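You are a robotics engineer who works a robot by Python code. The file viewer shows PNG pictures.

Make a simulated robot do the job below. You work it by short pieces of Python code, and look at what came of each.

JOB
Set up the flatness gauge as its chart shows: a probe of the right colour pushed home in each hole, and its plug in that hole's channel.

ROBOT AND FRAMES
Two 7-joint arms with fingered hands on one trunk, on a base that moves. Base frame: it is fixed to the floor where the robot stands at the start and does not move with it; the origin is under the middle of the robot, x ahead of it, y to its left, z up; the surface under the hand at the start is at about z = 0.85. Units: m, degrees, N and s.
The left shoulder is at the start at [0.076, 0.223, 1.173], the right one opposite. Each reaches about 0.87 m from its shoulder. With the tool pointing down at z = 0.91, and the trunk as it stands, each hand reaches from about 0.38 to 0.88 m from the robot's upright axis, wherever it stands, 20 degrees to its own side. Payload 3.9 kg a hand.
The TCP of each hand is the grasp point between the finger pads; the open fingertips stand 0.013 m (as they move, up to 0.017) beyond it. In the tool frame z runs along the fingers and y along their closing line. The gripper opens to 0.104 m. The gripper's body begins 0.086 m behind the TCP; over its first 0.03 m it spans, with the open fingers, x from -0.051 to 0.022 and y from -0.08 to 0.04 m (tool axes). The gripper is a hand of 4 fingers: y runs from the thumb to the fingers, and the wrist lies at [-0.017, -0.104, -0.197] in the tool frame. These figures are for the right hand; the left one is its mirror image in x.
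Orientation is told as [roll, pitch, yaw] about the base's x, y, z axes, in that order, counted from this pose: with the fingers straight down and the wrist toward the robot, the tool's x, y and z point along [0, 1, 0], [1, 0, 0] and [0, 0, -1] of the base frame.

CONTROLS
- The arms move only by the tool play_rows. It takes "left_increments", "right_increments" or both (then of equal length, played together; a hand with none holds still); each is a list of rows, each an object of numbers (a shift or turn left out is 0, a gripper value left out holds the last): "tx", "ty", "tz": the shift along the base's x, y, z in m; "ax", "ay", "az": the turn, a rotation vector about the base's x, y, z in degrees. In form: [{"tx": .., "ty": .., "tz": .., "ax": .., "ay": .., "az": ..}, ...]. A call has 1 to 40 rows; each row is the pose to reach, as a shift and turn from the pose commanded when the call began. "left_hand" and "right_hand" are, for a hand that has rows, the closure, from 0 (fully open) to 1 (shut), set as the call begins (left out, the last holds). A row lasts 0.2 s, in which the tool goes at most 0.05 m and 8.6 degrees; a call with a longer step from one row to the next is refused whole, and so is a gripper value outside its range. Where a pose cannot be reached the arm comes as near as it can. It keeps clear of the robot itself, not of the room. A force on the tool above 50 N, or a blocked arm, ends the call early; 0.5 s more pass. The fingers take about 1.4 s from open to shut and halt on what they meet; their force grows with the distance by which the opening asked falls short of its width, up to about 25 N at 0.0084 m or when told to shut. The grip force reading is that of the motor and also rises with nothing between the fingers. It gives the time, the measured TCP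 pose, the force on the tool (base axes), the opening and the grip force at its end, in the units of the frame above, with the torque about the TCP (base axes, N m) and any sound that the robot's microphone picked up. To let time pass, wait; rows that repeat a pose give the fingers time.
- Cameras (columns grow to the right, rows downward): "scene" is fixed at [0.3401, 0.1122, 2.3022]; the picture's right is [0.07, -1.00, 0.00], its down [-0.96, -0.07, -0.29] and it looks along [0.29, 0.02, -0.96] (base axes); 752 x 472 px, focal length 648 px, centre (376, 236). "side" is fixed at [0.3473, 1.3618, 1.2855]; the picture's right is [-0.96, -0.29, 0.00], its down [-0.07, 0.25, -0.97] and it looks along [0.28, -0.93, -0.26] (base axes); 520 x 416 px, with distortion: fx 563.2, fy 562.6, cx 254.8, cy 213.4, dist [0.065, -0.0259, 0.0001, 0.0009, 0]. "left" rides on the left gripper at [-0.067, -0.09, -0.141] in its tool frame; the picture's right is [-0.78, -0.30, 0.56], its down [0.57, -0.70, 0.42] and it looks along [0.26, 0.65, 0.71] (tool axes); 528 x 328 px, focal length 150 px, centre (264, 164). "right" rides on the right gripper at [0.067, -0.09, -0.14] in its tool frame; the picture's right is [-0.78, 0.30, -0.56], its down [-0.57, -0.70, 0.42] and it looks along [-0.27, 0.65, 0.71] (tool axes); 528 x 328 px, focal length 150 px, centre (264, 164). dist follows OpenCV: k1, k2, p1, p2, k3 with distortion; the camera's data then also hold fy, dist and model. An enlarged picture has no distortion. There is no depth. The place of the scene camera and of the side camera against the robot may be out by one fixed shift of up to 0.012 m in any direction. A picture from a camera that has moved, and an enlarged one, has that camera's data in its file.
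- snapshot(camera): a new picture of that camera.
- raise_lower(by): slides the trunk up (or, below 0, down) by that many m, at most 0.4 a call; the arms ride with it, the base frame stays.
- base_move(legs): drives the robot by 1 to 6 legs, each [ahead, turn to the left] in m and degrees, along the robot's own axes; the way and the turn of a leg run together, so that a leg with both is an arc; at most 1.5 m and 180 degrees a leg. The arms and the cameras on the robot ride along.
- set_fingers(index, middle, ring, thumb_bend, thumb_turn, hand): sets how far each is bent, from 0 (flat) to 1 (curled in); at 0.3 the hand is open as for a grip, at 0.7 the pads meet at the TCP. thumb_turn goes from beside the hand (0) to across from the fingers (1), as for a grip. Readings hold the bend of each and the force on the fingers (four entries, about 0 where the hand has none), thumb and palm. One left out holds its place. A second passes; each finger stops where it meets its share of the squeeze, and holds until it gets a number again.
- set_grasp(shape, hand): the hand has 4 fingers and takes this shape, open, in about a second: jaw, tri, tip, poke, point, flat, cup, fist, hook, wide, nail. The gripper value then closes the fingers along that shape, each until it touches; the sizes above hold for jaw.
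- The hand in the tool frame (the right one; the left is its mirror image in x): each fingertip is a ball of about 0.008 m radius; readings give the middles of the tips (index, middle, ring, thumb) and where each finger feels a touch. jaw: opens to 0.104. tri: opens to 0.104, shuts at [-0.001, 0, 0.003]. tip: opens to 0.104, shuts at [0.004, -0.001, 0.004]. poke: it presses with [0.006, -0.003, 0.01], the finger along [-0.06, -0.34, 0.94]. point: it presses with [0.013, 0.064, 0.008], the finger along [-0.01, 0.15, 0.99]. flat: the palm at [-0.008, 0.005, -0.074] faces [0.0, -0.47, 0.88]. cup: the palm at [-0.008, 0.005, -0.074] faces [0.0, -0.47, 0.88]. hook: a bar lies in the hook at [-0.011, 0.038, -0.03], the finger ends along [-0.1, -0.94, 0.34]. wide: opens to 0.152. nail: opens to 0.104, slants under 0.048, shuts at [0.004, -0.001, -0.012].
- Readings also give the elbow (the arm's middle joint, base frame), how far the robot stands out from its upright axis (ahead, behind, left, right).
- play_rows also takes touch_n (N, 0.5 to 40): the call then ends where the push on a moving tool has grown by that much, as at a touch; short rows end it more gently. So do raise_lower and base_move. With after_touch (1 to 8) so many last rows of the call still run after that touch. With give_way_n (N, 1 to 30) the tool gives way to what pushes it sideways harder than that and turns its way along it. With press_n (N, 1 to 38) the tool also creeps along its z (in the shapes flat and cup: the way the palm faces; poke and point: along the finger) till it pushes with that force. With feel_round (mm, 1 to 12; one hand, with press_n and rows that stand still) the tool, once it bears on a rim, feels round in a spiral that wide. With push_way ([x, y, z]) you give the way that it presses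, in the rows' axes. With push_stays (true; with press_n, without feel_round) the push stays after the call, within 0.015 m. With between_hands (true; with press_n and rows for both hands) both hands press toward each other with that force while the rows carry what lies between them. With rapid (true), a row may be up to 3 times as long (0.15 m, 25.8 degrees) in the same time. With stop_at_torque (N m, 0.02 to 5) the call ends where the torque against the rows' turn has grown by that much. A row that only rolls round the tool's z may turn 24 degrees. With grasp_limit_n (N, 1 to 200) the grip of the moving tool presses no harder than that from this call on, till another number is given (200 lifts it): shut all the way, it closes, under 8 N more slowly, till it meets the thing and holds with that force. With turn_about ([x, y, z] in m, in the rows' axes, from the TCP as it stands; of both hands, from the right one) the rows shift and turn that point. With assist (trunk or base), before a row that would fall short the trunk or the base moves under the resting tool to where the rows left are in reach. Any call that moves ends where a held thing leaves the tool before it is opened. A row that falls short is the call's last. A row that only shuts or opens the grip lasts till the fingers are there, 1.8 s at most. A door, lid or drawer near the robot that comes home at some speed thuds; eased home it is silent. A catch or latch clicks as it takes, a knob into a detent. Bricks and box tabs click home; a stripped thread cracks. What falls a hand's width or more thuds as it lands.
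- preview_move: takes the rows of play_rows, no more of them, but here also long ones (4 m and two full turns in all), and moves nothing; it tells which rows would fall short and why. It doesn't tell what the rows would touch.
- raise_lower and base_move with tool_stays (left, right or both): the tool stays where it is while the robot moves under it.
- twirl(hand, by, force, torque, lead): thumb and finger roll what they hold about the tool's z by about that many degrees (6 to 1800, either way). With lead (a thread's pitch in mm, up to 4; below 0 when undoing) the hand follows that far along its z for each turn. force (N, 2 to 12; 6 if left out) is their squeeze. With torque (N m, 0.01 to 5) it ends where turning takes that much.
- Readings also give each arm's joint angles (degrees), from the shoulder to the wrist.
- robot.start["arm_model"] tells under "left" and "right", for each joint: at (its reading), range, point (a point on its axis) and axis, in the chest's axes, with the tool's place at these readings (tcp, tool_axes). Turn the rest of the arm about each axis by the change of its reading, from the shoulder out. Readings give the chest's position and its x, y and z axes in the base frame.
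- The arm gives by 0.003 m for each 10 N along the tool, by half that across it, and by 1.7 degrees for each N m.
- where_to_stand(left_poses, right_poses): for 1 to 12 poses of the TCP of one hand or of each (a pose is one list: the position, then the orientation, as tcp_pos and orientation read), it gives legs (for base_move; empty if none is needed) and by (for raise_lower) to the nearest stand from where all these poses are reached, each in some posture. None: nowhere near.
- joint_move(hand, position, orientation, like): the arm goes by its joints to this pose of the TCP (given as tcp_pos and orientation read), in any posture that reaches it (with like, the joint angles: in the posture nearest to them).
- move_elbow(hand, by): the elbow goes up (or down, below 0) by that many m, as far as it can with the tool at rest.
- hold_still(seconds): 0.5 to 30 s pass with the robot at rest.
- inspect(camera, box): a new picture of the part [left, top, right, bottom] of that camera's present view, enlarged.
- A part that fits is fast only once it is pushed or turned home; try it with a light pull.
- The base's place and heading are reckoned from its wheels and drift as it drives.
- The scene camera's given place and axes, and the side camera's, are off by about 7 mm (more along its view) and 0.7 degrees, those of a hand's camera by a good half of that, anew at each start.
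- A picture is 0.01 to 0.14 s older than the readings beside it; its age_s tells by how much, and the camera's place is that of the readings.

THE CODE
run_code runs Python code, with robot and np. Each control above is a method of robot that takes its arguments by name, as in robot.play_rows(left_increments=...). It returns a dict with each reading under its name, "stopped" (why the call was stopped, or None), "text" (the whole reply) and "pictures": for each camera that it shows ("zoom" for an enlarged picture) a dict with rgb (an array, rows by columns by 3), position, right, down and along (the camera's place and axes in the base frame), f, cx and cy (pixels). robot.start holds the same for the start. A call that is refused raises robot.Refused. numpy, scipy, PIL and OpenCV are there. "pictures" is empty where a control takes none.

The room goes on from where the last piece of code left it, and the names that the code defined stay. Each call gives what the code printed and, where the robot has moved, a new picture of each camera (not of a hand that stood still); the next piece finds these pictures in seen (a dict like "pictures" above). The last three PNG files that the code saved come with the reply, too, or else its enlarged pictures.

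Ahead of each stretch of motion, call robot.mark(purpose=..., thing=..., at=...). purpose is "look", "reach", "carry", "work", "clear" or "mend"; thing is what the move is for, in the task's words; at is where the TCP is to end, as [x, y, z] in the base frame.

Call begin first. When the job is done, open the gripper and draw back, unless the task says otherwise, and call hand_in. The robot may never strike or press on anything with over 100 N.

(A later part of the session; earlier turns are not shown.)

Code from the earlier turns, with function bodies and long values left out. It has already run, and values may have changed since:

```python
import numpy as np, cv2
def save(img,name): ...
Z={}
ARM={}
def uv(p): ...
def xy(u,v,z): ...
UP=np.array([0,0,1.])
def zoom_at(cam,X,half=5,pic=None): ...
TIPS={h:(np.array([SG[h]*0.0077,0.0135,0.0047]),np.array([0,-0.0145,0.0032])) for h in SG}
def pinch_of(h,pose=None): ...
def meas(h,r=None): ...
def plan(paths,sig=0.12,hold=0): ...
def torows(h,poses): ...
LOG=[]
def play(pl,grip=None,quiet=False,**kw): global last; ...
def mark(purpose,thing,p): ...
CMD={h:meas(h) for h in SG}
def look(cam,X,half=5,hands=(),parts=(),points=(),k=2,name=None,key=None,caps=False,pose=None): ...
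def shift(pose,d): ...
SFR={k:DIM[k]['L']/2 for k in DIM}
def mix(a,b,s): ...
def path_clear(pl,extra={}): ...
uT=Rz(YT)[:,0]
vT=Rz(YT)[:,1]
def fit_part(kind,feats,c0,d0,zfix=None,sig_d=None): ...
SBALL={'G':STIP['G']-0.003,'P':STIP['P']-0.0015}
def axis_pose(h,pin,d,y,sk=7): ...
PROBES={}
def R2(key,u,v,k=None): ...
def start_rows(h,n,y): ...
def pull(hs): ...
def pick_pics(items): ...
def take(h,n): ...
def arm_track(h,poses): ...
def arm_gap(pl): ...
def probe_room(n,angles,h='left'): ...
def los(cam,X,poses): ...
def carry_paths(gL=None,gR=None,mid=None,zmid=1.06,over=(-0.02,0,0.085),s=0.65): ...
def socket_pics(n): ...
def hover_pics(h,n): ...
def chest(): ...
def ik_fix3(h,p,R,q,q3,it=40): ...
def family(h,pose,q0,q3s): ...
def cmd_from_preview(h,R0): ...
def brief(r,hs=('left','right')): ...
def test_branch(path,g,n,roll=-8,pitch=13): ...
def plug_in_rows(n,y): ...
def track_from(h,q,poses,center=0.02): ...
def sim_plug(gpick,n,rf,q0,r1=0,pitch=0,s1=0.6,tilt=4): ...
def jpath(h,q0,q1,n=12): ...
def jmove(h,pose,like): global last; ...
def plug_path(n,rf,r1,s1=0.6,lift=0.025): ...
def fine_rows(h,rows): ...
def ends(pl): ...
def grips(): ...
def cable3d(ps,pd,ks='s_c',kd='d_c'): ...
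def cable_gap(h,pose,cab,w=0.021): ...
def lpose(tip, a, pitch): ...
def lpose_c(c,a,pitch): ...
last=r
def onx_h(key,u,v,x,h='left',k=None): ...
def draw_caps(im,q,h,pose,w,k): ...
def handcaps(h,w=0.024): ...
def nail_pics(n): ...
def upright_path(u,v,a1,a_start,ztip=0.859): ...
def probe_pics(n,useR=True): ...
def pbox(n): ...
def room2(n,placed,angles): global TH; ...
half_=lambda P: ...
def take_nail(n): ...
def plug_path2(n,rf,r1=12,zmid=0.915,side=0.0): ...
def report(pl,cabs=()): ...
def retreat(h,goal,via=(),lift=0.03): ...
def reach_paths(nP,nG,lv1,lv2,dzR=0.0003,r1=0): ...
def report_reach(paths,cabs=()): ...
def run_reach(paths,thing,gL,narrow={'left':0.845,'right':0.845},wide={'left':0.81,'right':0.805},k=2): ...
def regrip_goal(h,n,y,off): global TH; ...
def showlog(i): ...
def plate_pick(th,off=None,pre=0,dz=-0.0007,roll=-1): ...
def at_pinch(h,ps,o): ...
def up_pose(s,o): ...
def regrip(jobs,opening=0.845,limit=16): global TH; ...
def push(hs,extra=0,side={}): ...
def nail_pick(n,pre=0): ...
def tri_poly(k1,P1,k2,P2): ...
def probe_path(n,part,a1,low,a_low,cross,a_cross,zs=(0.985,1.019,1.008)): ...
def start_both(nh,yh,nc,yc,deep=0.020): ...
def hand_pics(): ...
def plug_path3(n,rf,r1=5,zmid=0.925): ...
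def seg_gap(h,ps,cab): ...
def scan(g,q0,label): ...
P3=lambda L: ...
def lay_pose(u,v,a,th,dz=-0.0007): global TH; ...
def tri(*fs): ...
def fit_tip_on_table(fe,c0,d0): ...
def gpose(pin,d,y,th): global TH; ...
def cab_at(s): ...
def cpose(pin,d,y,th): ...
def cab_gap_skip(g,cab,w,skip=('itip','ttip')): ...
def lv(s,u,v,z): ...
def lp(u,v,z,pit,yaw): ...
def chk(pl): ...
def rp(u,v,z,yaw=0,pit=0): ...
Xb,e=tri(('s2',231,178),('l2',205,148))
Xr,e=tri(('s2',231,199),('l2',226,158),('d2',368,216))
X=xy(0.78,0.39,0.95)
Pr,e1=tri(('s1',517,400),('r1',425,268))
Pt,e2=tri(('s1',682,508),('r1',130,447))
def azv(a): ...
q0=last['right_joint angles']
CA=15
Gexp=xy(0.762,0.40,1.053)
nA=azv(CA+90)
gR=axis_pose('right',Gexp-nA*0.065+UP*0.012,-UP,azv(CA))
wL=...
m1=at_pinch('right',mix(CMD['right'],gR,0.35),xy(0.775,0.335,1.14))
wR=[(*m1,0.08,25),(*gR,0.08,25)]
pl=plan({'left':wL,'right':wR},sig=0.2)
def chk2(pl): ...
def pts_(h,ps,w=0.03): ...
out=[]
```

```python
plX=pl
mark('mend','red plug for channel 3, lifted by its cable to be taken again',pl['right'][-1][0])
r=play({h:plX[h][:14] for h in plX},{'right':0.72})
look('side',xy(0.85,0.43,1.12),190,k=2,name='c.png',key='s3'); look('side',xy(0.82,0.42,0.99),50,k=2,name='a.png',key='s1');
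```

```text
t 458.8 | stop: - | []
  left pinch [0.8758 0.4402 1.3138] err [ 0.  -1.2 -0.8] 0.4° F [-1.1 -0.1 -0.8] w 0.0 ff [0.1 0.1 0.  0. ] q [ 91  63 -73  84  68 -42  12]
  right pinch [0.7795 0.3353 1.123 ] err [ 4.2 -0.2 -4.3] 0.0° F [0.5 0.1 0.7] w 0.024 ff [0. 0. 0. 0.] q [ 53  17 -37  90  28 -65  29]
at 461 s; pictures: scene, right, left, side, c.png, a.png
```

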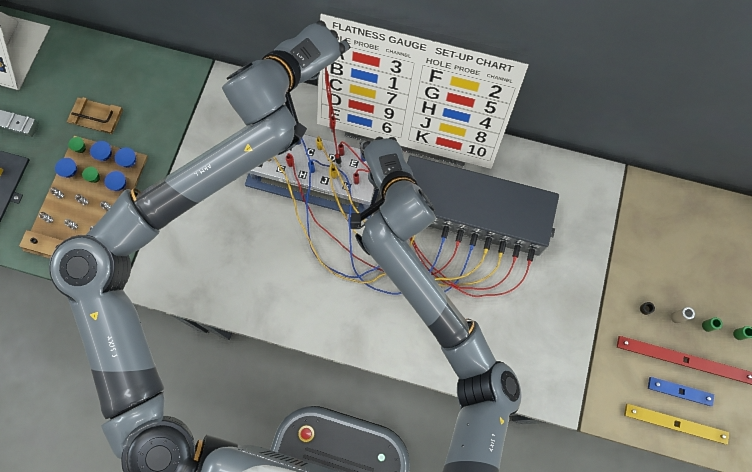

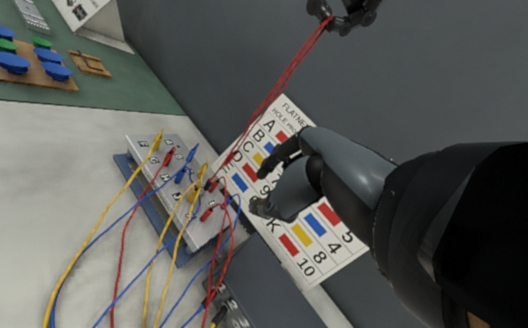

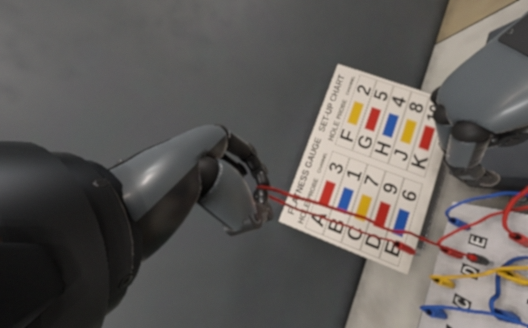

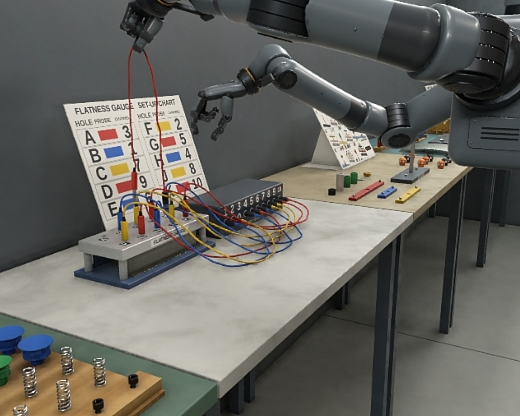

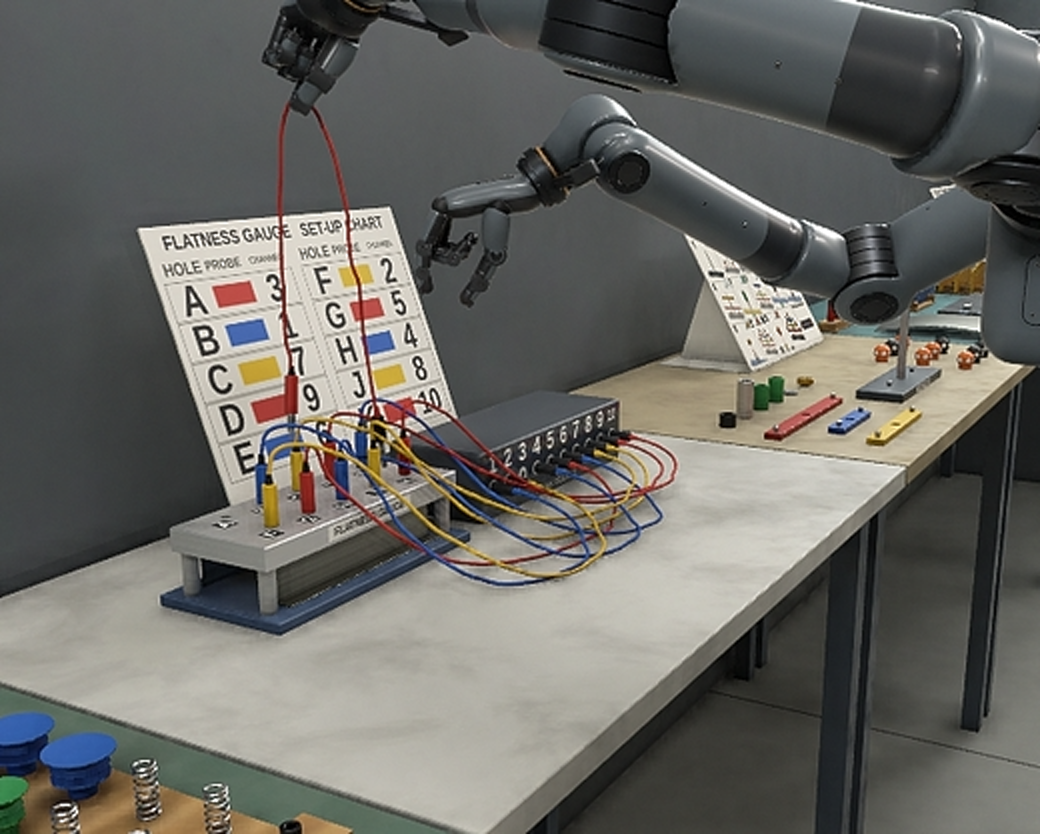

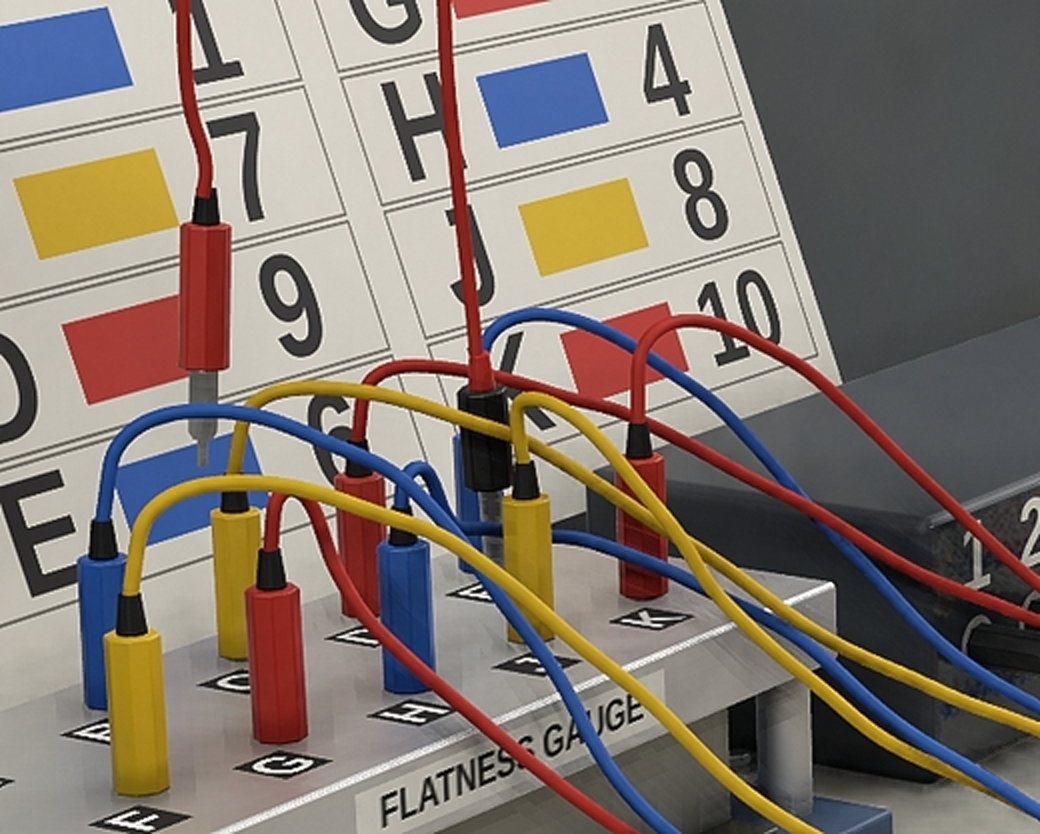

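```python
CMD['right']=cmd_from_preview('right',CMD['right'][1]); print(np.round((meas('right')[0]-CMD['right'][0])*1000,1))
Gexp=xy(0.763,0.395,1.062)
gR=axis_pose('right',Gexp-nA*0.06+UP*0.008,-UP,azv(CA))
wL=[(*lp(0.87,0.43,1.375,15,8),0.06),(*lp(0.845,0.42,1.39,15,8),0.04),(*lp(0.81,0.41,1.39,15,8),0.03)]
wR=[(*gR,0.08,25)]
pl=plan({'left':wL,'right':wR},sig=0.25); chk2(pl)
```

```text
right [[-0.1, -0.6, 0.1], [0.7, 0.5, -0.3], [-0.5, -0.2, 0.2], [-0.1, 0.2, -0.0]]
[ 0.9  0.  -0.2]
left 21 rows; least clearance {}
right 21 rows; least clearance {}
axis gap between arms min 0.237 at row 0 {'left': 'err 0.0000 margin 49', 'right': 'err 0.0000 margin 42'}
left [[94, 62, -72, 83, 70, -45, 11, 0], [98, 64, -71, 87, 72, -51, 13, 0], [98, 68, -70, 95, 70, -53, 18, 0]]
right [[53, 15, -35, 88, 30, -68, 33, 0], [52, 10, -27, 81, 37, -73, 46, 0], [51, 8, -22, 75, 41, -75, 55, 0]]
every row is in reach
at 468 s; pictures: scene, side
```

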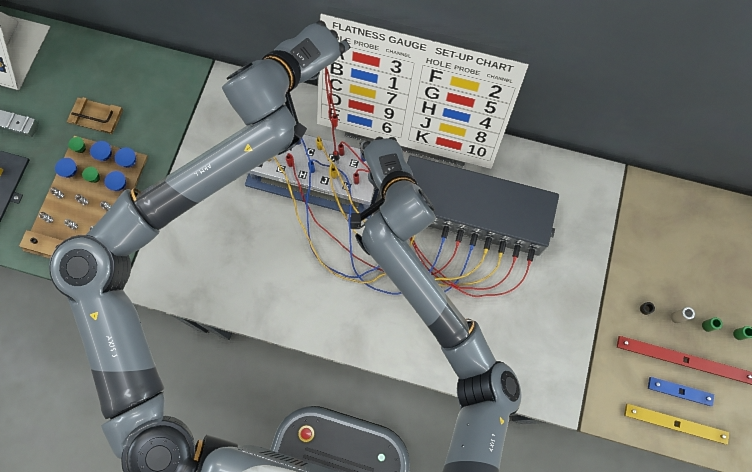

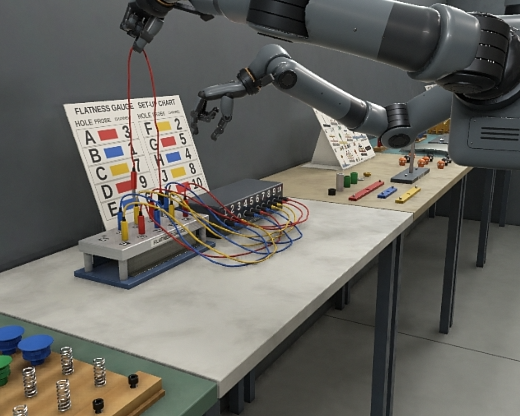

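```python
mark('mend','red plug for channel 3, brought to the right hand',pl['right'][-1][0])
r=play(pl)
def hang_pics():
    look('side',xy(0.79,0.40,1.06),45,k=2,name='a.png',key='s1'); look('right',[pinch_of('right')[0]+nA*0.05],45,hands=['right'],k=2,name='b.png',key='r1')
    look('left',xy(0.79,0.40,1.07),45,k=2,name='c.png',key='l1')
hang_pics()
```

```text
t 472.1 | stop: - | []
  left pinch [0.8097 0.4098 1.3893] err [-0.4 -0.2 -0.7] 0.3° F [ 0.7 -0.3  0.6] w 0.0 ff [0.  0.1 0.1 0.1] q [ 98  69 -70  96  70 -53  18]
  right pinch [0.7793 0.338  1.0679] err [ 0.8  0.9 -2.1] 0.3° F [ 0.1  0.2 -0.4] w 0.024 ff [0.1 0.1 0.  0. ] q [ 53  13 -28  76  48 -71  59]
at 474 s; pictures: scene, right, left, side, a.png, b.png, c.png
```

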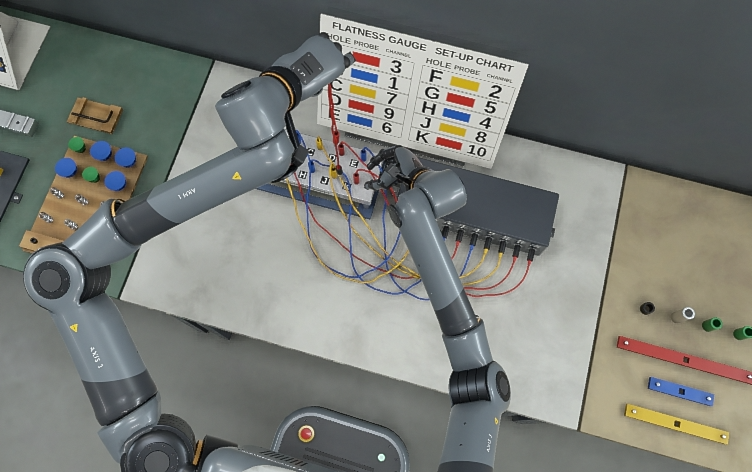

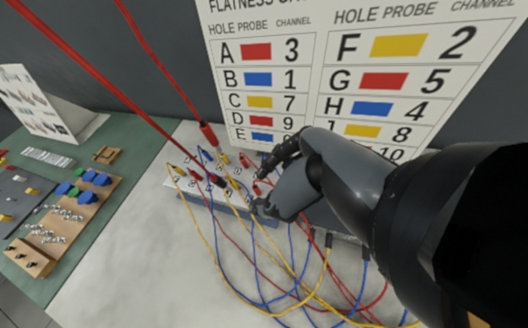

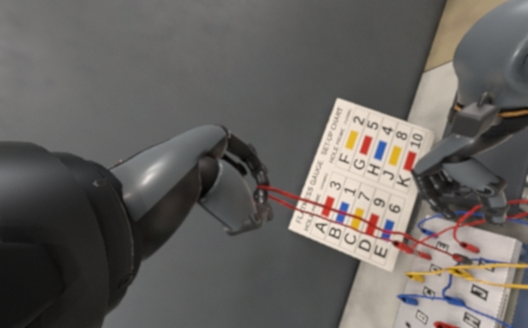

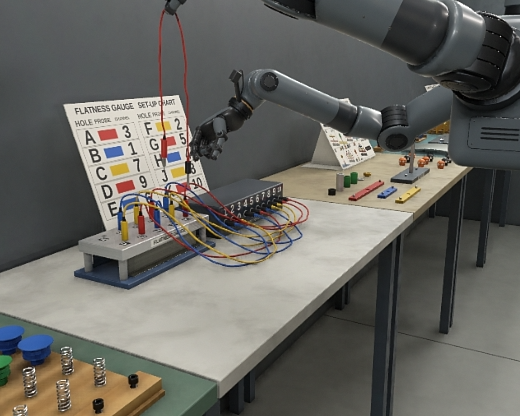

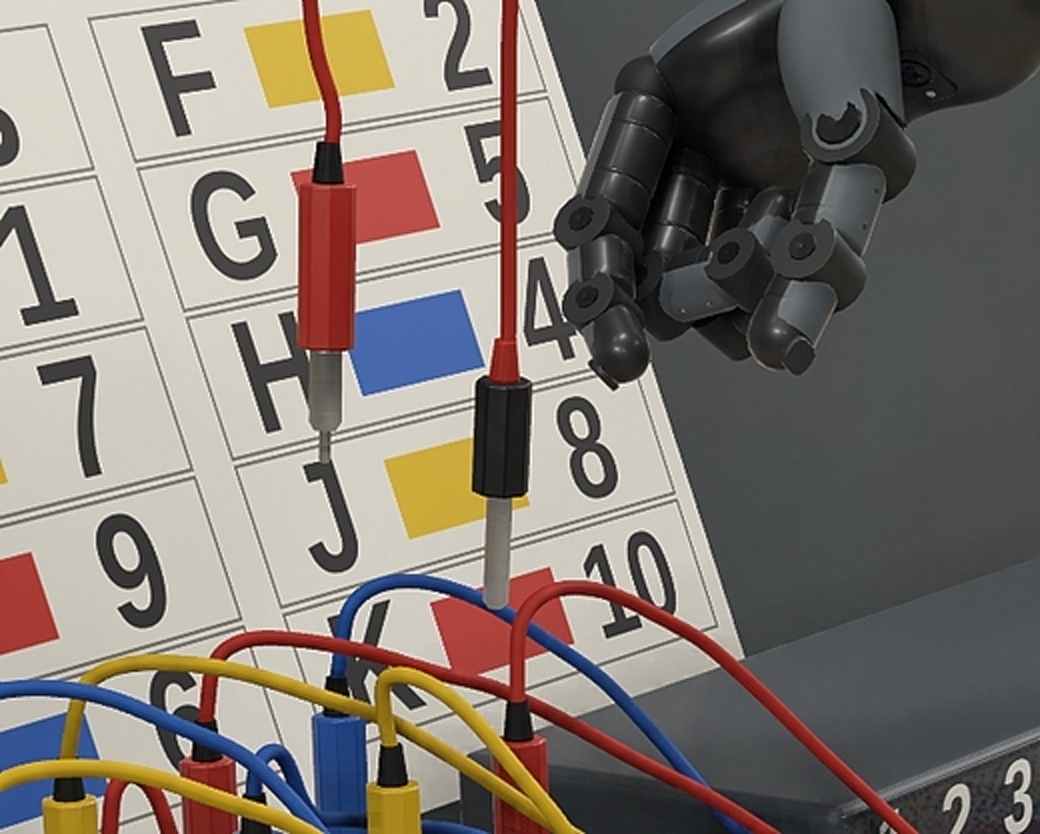

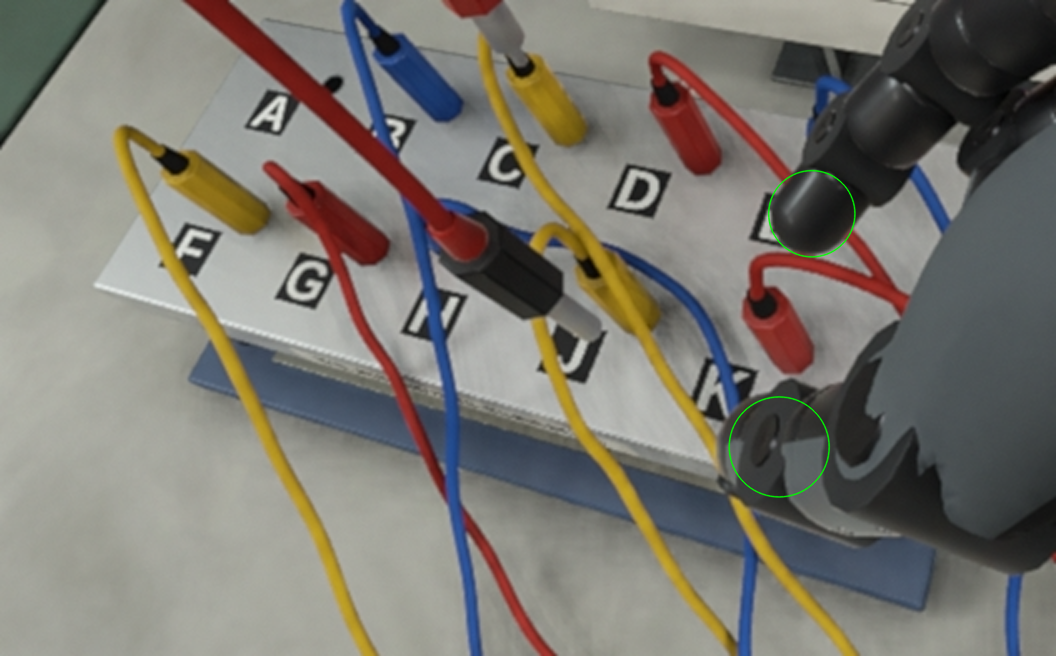

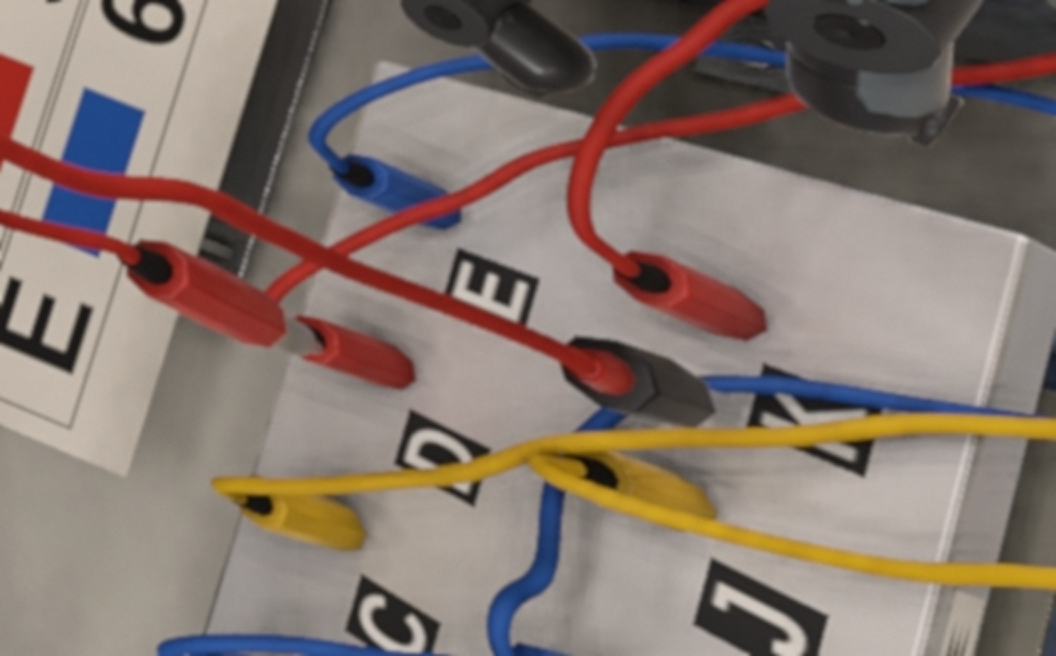

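```python
import time
def watch(n=8,dt=0.0):
    out=[]
    for i in range(n):
        z=zoom_at('side',xy(0.79,0.40,1.06),45,seen['side']); im=z['rgb'].astype(int)
        red=(im[...,0]>110)&(im[...,0]>2.2*im[...,1])
        a=np.where(red[160,140:200])[0]; b=np.where(red[180,235:290])[0]
        z2=zoom_at('right',[pinch_of('right')[0]+nA*0.05],45,None); im=z2['rgb'].astype(int)
        dark=(im.max(2)<60)[80:190,180:330]; yy,xx=np.where(dark)
        out.append((round(a.mean()+140,1) if len(a) else None,round(b.mean()+235,1) if len(b) else None,round(xx.mean()+180,1),round(yy.mean()+80,1)))
        time.sleep(dt)
    print(out)
watch(10)
hang_pics()
```

```text
[(np.float64(163.0), np.float64(273.5), np.float64(262.9), np.float64(136.1)), (np.float64(163.0), np.float64(273.5), np.float64(263.1), np.float64(136.4)), (np.float64(163.0), np.float64(273.5), np.float64(263.0), np.float64(136.5)), (np.float64(163.0), np.float64(273.5), np.float64(263.0), np.float64(136.5)), (np.float64(163.0), np.float64(273.5), np.float64(262.9), np.float64(136.2)), (np.float64(163.0), np.float64(273.5), np.float64(263.1), np.float64(136.3)), (np.float64(163.0), np.float64(273.5), np.float64(263.1), np.float64(136.3)), (np.float64(163.0), np.float64(273.5), np.float64(262.8), np.float64(136.1)), (np.float64(163.0), np.float64(273.5), np.float64(263.1), np.float64(136.3)), (np.float64(163.0), np.float64(273.5), np.float64(263.1), np.float64(136.5))]
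at 474 s; pictures: a.png, b.png, c.png
```

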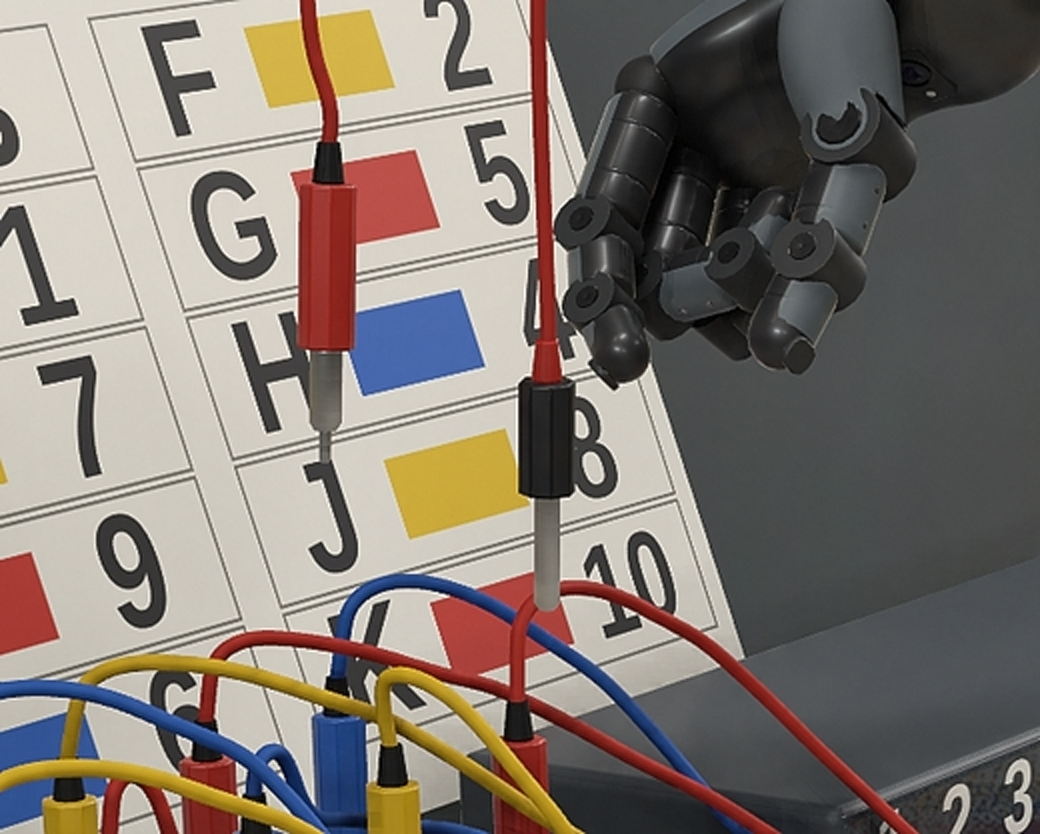

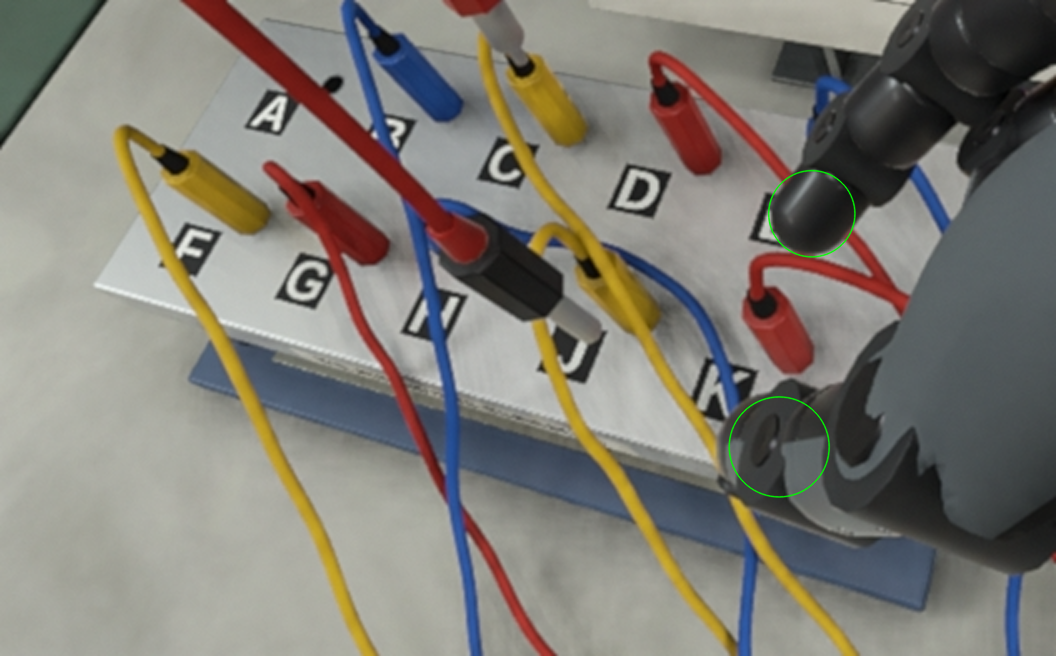

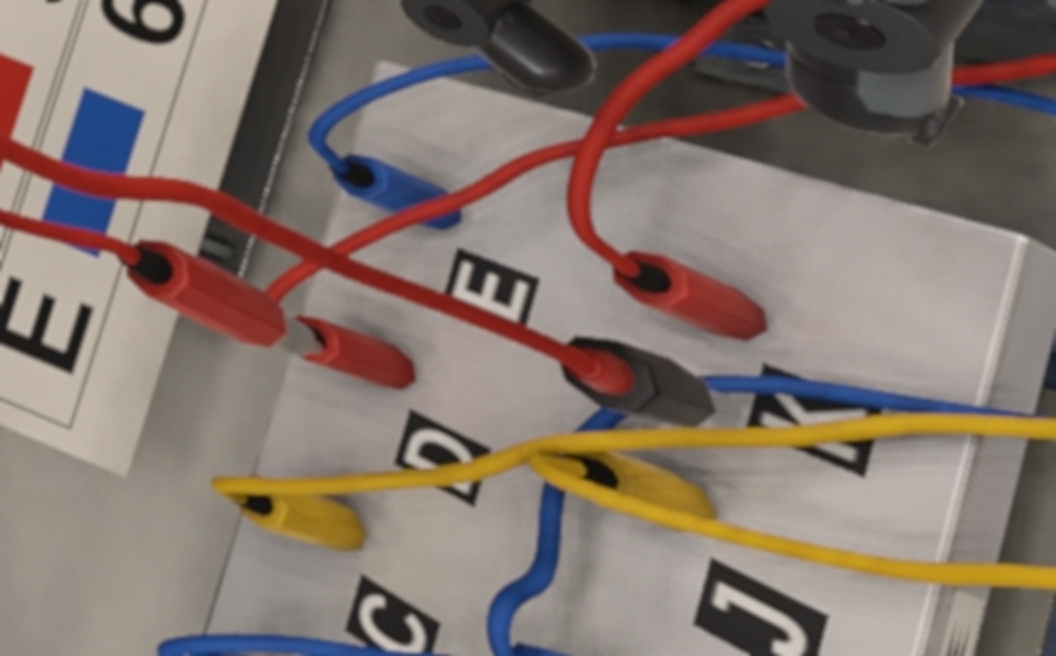

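```python
def sample():
    z=zoom_at('side',xy(0.79,0.40,1.06),45,seen['side']); im=z['rgb'].astype(int)
    red=(im[...,0]>110)&(im[...,0]>2.2*im[...,1])
    a=np.where(red[160,140:178])[0]; b=np.where(red[180,235:290])[0]
    z2=zoom_at('right',[pinch_of('right')[0]+nA*0.05],45,None); im=z2['rgb'].astype(int)
    dark=(im.max(2)<60)[95:170,200:320]; yy,xx=np.where(dark)
    return [round(float(v),1) for v in (a.mean()+140,b.mean()+235,xx.mean()+200,yy.mean()+95)]
print(sample())
r=robot.hold_still(seconds=6); last=r; print(r['time_s'],sample())
for i in range(3):
    r=robot.hold_still(seconds=0.5); last=r; print(r['time_s'],sample())
```

```text
[163.0, 273.5, 257.3, 137.6]
480.0 [160.5, 284.0, 254.3, 146.4]
480.6 [160.5, 284.0, 253.4, 146.2]
481.1 [160.5, 284.0, 253.9, 146.4]
481.6 [160.5, 284.0, 254.3, 146.6]
at 482 s; pictures: scene, side, 1268_zoom.png, 1270_zoom.png, 1272_zoom.png
```

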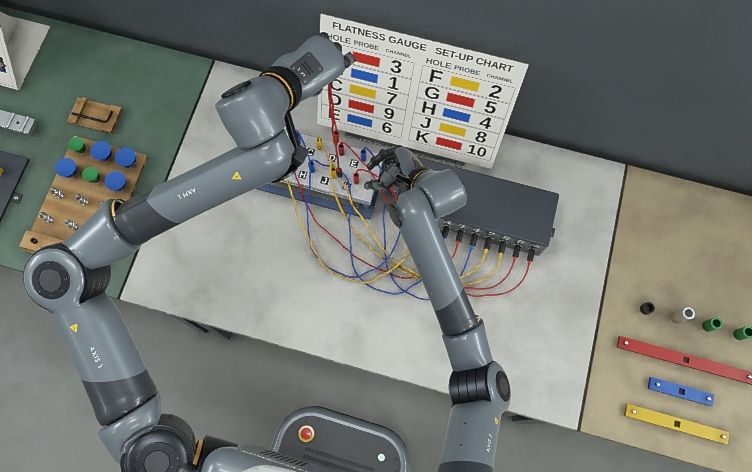

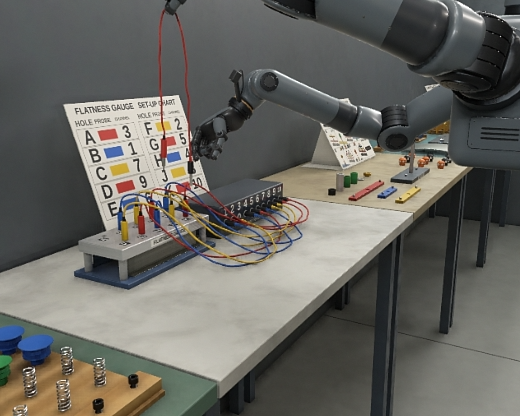

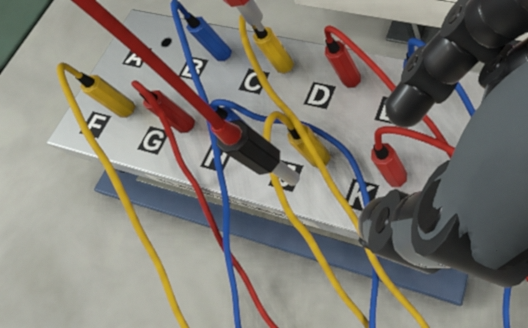

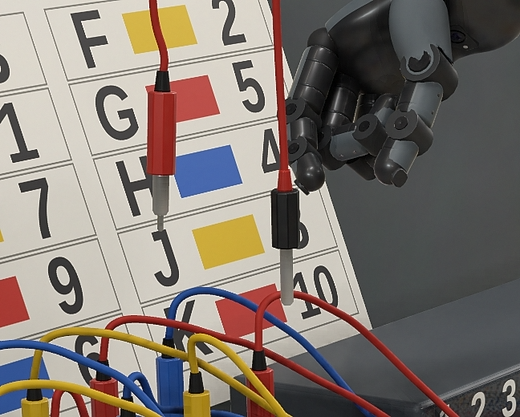

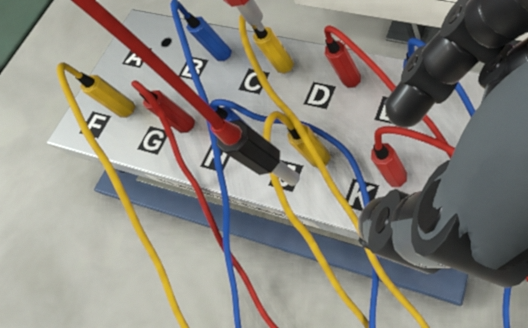

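```python
Xg=xy(0.765,0.395,1.055)
look('side',Xg,12,k=2,name='a.png',key='s1'); look('right',Xg,18,k=2,name='b.png',key='r1'); 
a=look('left',Xg,14,k=1,key='l1'); Z['l1']['k']=1; b=look('scene',Xg,8,k=1,key='d1'); Z['d1']['k']=1
save(np.vstack([cv2.copyMakeBorder(a,0,0,0,b.shape[1]-a.shape[1],cv2.BORDER_CONSTANT),b]),'c.png'); print(a.shape)
```

```text
(328, 528, 3)
at 482 s; pictures: a.png, b.png, c.png
```

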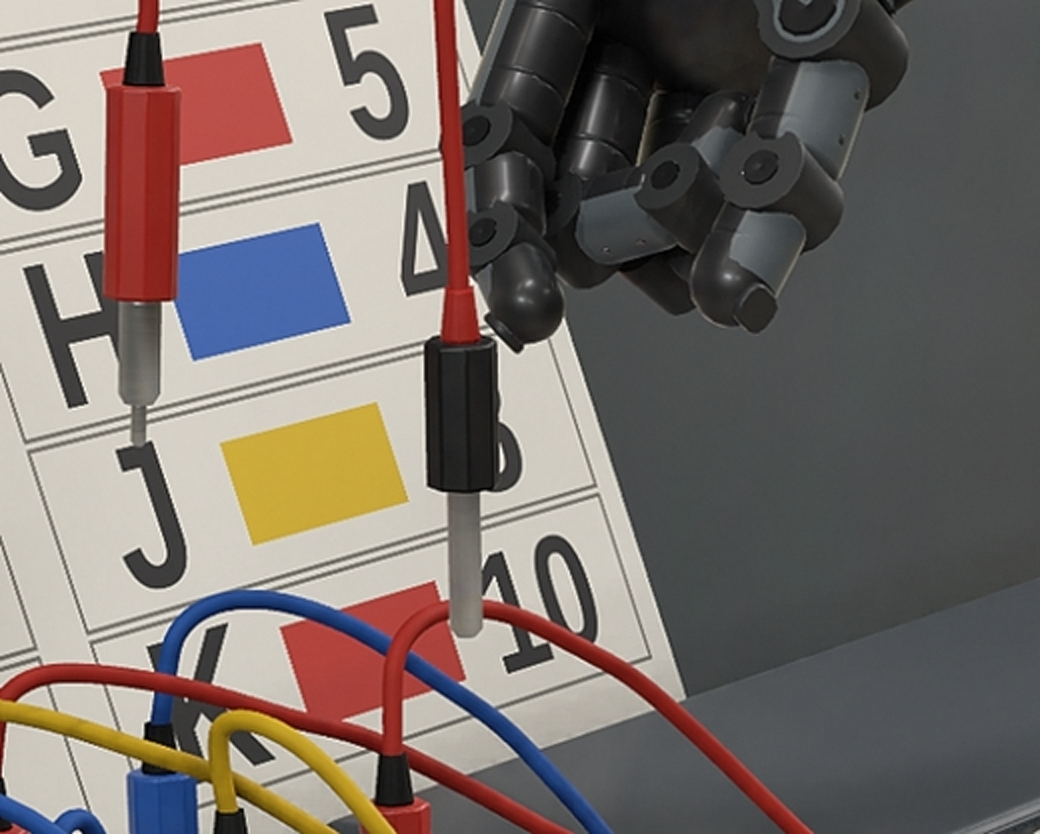

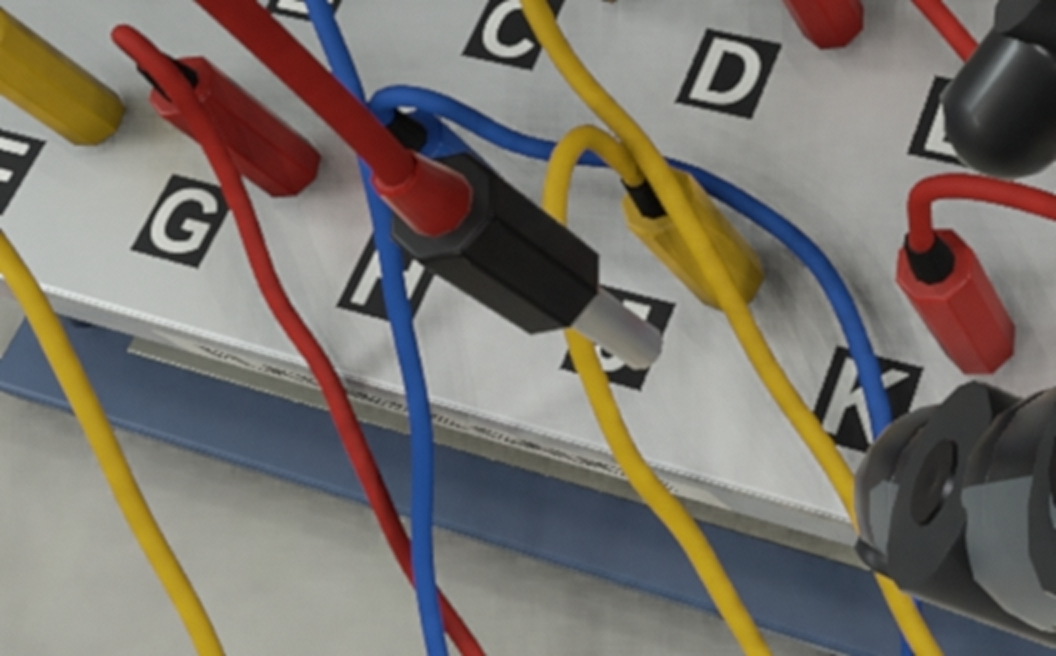

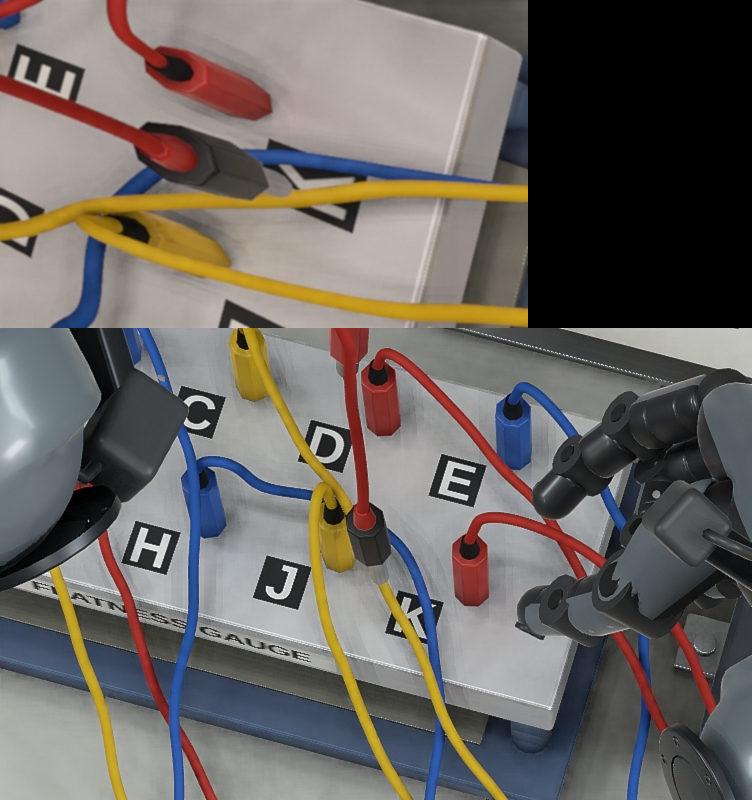

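```python
feats=[('s1',461,342,-SFR['G']),('s1',463,487,SFR['G']),('s1',466,621,SBALL['G']),('r1',440,207,-SFR['G']),('r1',641,346,SBALL['G']),('d1',365,194,-SFR['G']),('l1',181,156,-SFR['G']),('l1',281,184,SBALL['G'])]
cG,dG,e=fit_part('G',feats,Xg,-UP); print(np.round(uv(cG),4),np.round(uv(dG),3),e)
for pr in [(0,3),(0,5),(0,6),(3,5)]:
    X,e=tri(*[feats[i][:3] for i in pr]); print(pr,np.round(uv(X),4),e)
m=meas('right'); ti=m[0]+m[1]@np.array(last['right_fingertips'][0]); tt=m[0]+m[1]@np.array(last['right_fingertips'][3])
X,e=tri(('s1',527,306),('d1',550,169)); print('index seen',np.round(uv(X),4),e,'read',np.round(uv(ti),4))
print('pinch from tips',np.round(uv((ti+tt)/2),4),'model',np.round(uv(pinch_of('right',m)[0]),4),'cmd',np.round(uv(pinch_of('right')[0]),4), TIPS['right'],last['right_fingertips'])
Pp,e=tri(('s1',138,441),('r1',0,0)) if 0 else (None,None)
# hexagon corners of the rear face as seen by the right camera -> roll of the plug
rear=cG-dG*SFR['G']
for px in [(470,153),(497,185),(482,225),(430,263),(392,238)]:
    o,w=R2('r1',*px); X=o+w*((rear-o)@dG)/(w@dG); a=uv(X-rear); print(px,np.round(np.hypot(a[0],a[1])*1000,1),np.round(np.degrees(np.arctan2(a[1],a[0]))))
im=look('right',[cG],12,k=2,key='r2'); im=np.clip(im.astype(float)*2.5,0,255).astype(np.uint8); save(im,'b.png')
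im=look('left',[cG],5,k=2,key='l2'); im=np.clip(im.astype(float)*2,0,255).astype(np.uint8); save(im,'c.png')
```

```text
[0.774  0.4005 1.0558] [ 0.031 -0.017 -0.999] [0.2 0.2 0.2 2.2 0.4 0.3 1.5 2.4]
(0, 3) [0.7727 0.4025 1.0702] [np.float64(0.3), np.float64(0.3)]
(0, 5) [0.7737 0.4004 1.0696] [np.float64(0.2), np.float64(0.2)]
(0, 6) [0.7725 0.4011 1.0697] [np.float64(0.7), np.float64(0.7)]
(3, 5) [0.7716 0.3995 1.0749] [np.float64(0.1), np.float64(0.1)]
index seen [0.8007 0.3425 1.0659] [np.float64(0.4), np.float64(0.4)] read [0.8011 0.3441 1.065 ]
pinch from tips [0.7792 0.3392 1.0686] model [0.7793 0.3383 1.0682] cmd [0.7785 0.337  1.07  ] (array([0.0077, 0.0135, 0.0047]), array([ 0.    , -0.0145,  0.0032])) [[0.0096, 0.0215, 0.0055], [-0.0111, -0.0034, -0.0461], [-0.0298, -0.0062, -0.0533], [-0.0001, -0.0227, 0.0032]]
(470, 153) 6.8 16.0
(497, 185) 4.8 -42.0
(482, 225) 3.8 -110.0
(430, 263) 6.9 175.0
(392, 238) 8.4 128.0
at 482 s; pictures: b.png, c.png
```

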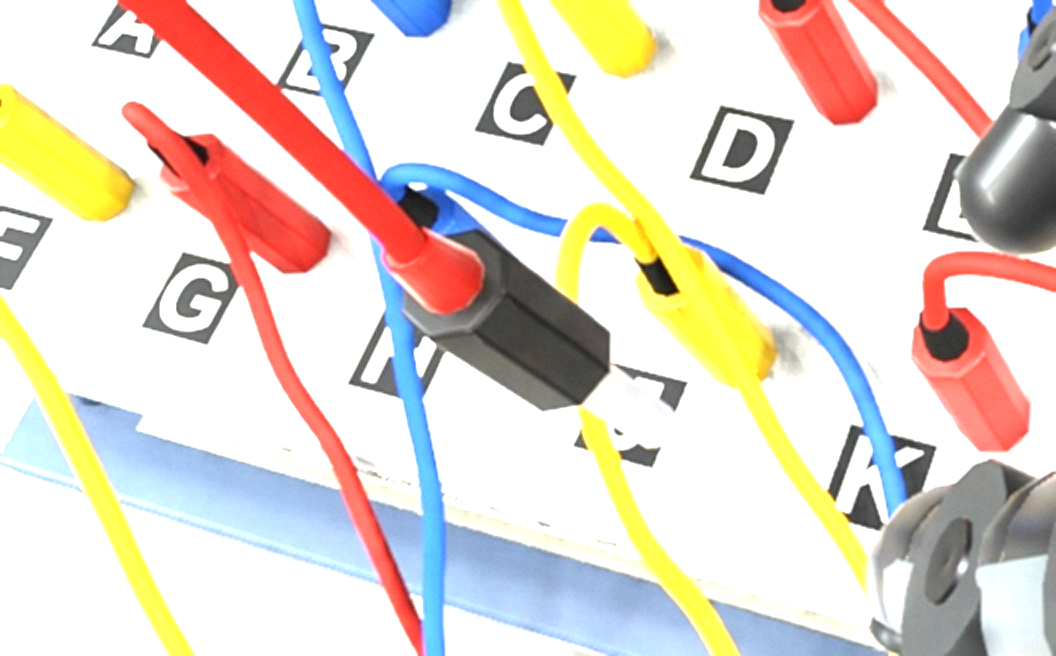

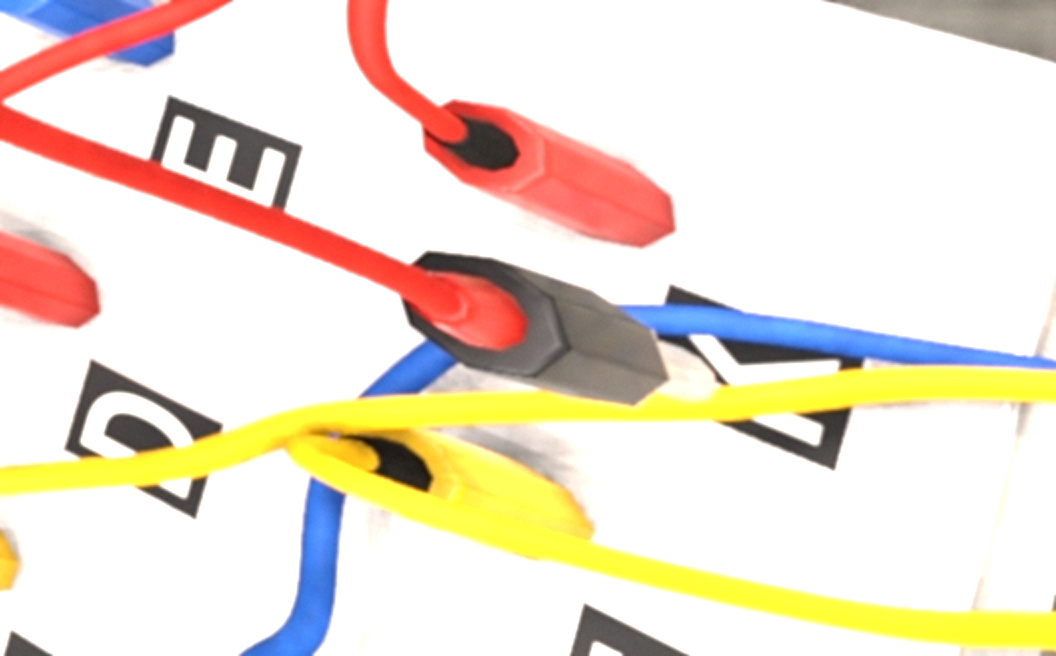

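```python
V=[]
for px in [(428,253),(497,260),(552,297),(570,345),(535,377),(465,366),(412,331),(402,290)]:
    o,w=R2('l2',*px); V.append(uv(o+w*((rear+dG*0.001-o)@dG)/(w@dG)))
V=np.array(V); c_=V.mean(0); a=np.degrees(np.arctan2(*(V-c_)[:,[1,0]].T)); print(np.round(c_,4),np.round(a),np.round(np.linalg.norm(V-c_,axis=1)*1000,1))
vz=np.degrees(np.angle(np.exp(1j*np.radians(a*8)).mean()))/8; print('vertex az',vz,'flat az',vz+22.5,vz-22.5)
print(np.round(uv(rear),4))
```

```text
[0.7733 0.4009 1.0685] [ -42.  -91. -131. -174.  137.   88.   48.    9.] [6.8 6.9 6.9 6.7 6.6 6.6 7.  6.3]
vertex az 2.954808750963589 flat az 25.45480875096359 -19.54519124903641
[0.7735 0.4007 1.0695]
at 482 s; pictures: none, as the robot has not moved
```

```python
CA=25; nA=azv(CA+90)
Gp=xy(0.7736,0.4022,1.0618)
gR=axis_pose('right',Gp,dG,azv(CA))
errR=meas('right')[0]-CMD['right'][0]
gRc=shift(gR,-errR*0.7)
pre=shift(gRc,-nA*0.025+UP*0.002)
pl=plan({'right':[(*pre,0.06,15),(*gRc,0.03)]},hold=1); chk2(pl)
oL=pinch_of('left')[0]
probe_line=xy(0.834,0.417,1.05)+np.linspace(0,1,40)[:,None]*np.array([0,0,0.25])
plug_line=rear+UP*0.012+np.linspace(0,1,40)[:,None]*(np.array([0,0,0.25])+uT*0.008)
for nm,L in (('probe',probe_line),('plug cable',plug_line)):
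    best=min(((np.linalg.norm(L[:,None]-Y[None],axis=2).min()-r),hc[0],i) for i,b in enumerate(pl['right']) for (Y,r),hc in zip(pts_('right',b,0.028),handcaps('right',0.028)))
    print(nm,best)
```

```text
right 12 rows; least clearance {}
axis gap between arms min 0.245 at row 11 {'left': 'err 0.0000 margin 49', 'right': 'err 0.0000 margin 39'}
right [[58, 10, -29, 68, 52, -69, 51, 0], [60, 7, -31, 64, 52, -68, 49, 0]]
every row is in reach
probe (np.float64(0.019476129421047317), 'idx', 10)
plug cable (np.float64(0.016004662951006478), 'tip_ip', 10)
at 482 s; pictures: scene, side
```

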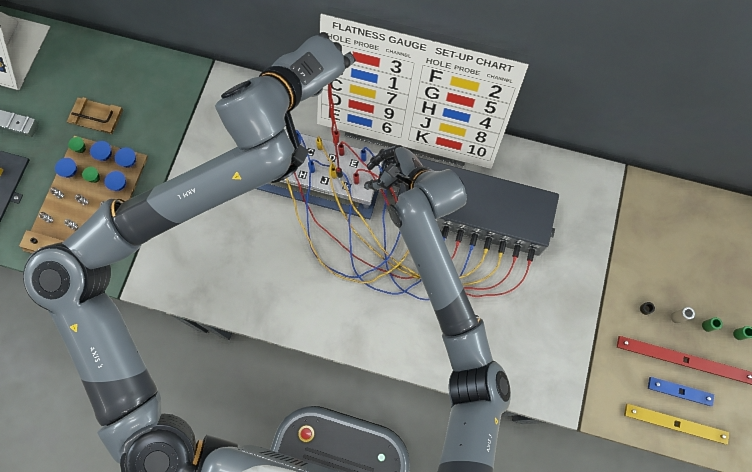

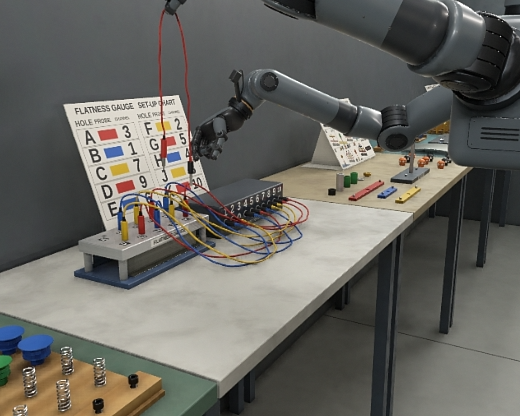

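```python
mark('reach','red plug for channel 3',gRc[0])
r=play(pl)
def pinch_pics():
    o=pinch_of('right',meas('right'))[0]
    look('side',[o],12,k=2,name='a.png',key='s1',points=[o]); look('right',[o],18,k=2,name='b.png',key='r1',hands=['right'],points=[o])
    a=look('left',[o],14,k=1,key='l1',points=[o]); Z['l1']['k']=1; b=look('scene',[o],8,k=1,key='d1',points=[o]); Z['d1']['k']=1
    save(np.vstack([cv2.copyMakeBorder(a,0,0,0,b.shape[1]-a.shape[1],cv2.BORDER_CONSTANT),b]),'c.png')
pinch_pics()
```

```text
t 484.3 | stop: - | []
  right pinch [0.7736 0.4018 1.0637] err [0.5 0.4 0.6] 0.1° F [-0.3  0.6 -0.3] w 0.024 ff [0. 0. 0. 0.] q [ 64  13 -41  65  62 -62  54]
at 484 s; pictures: scene, right, side, a.png, b.png, c.png
```

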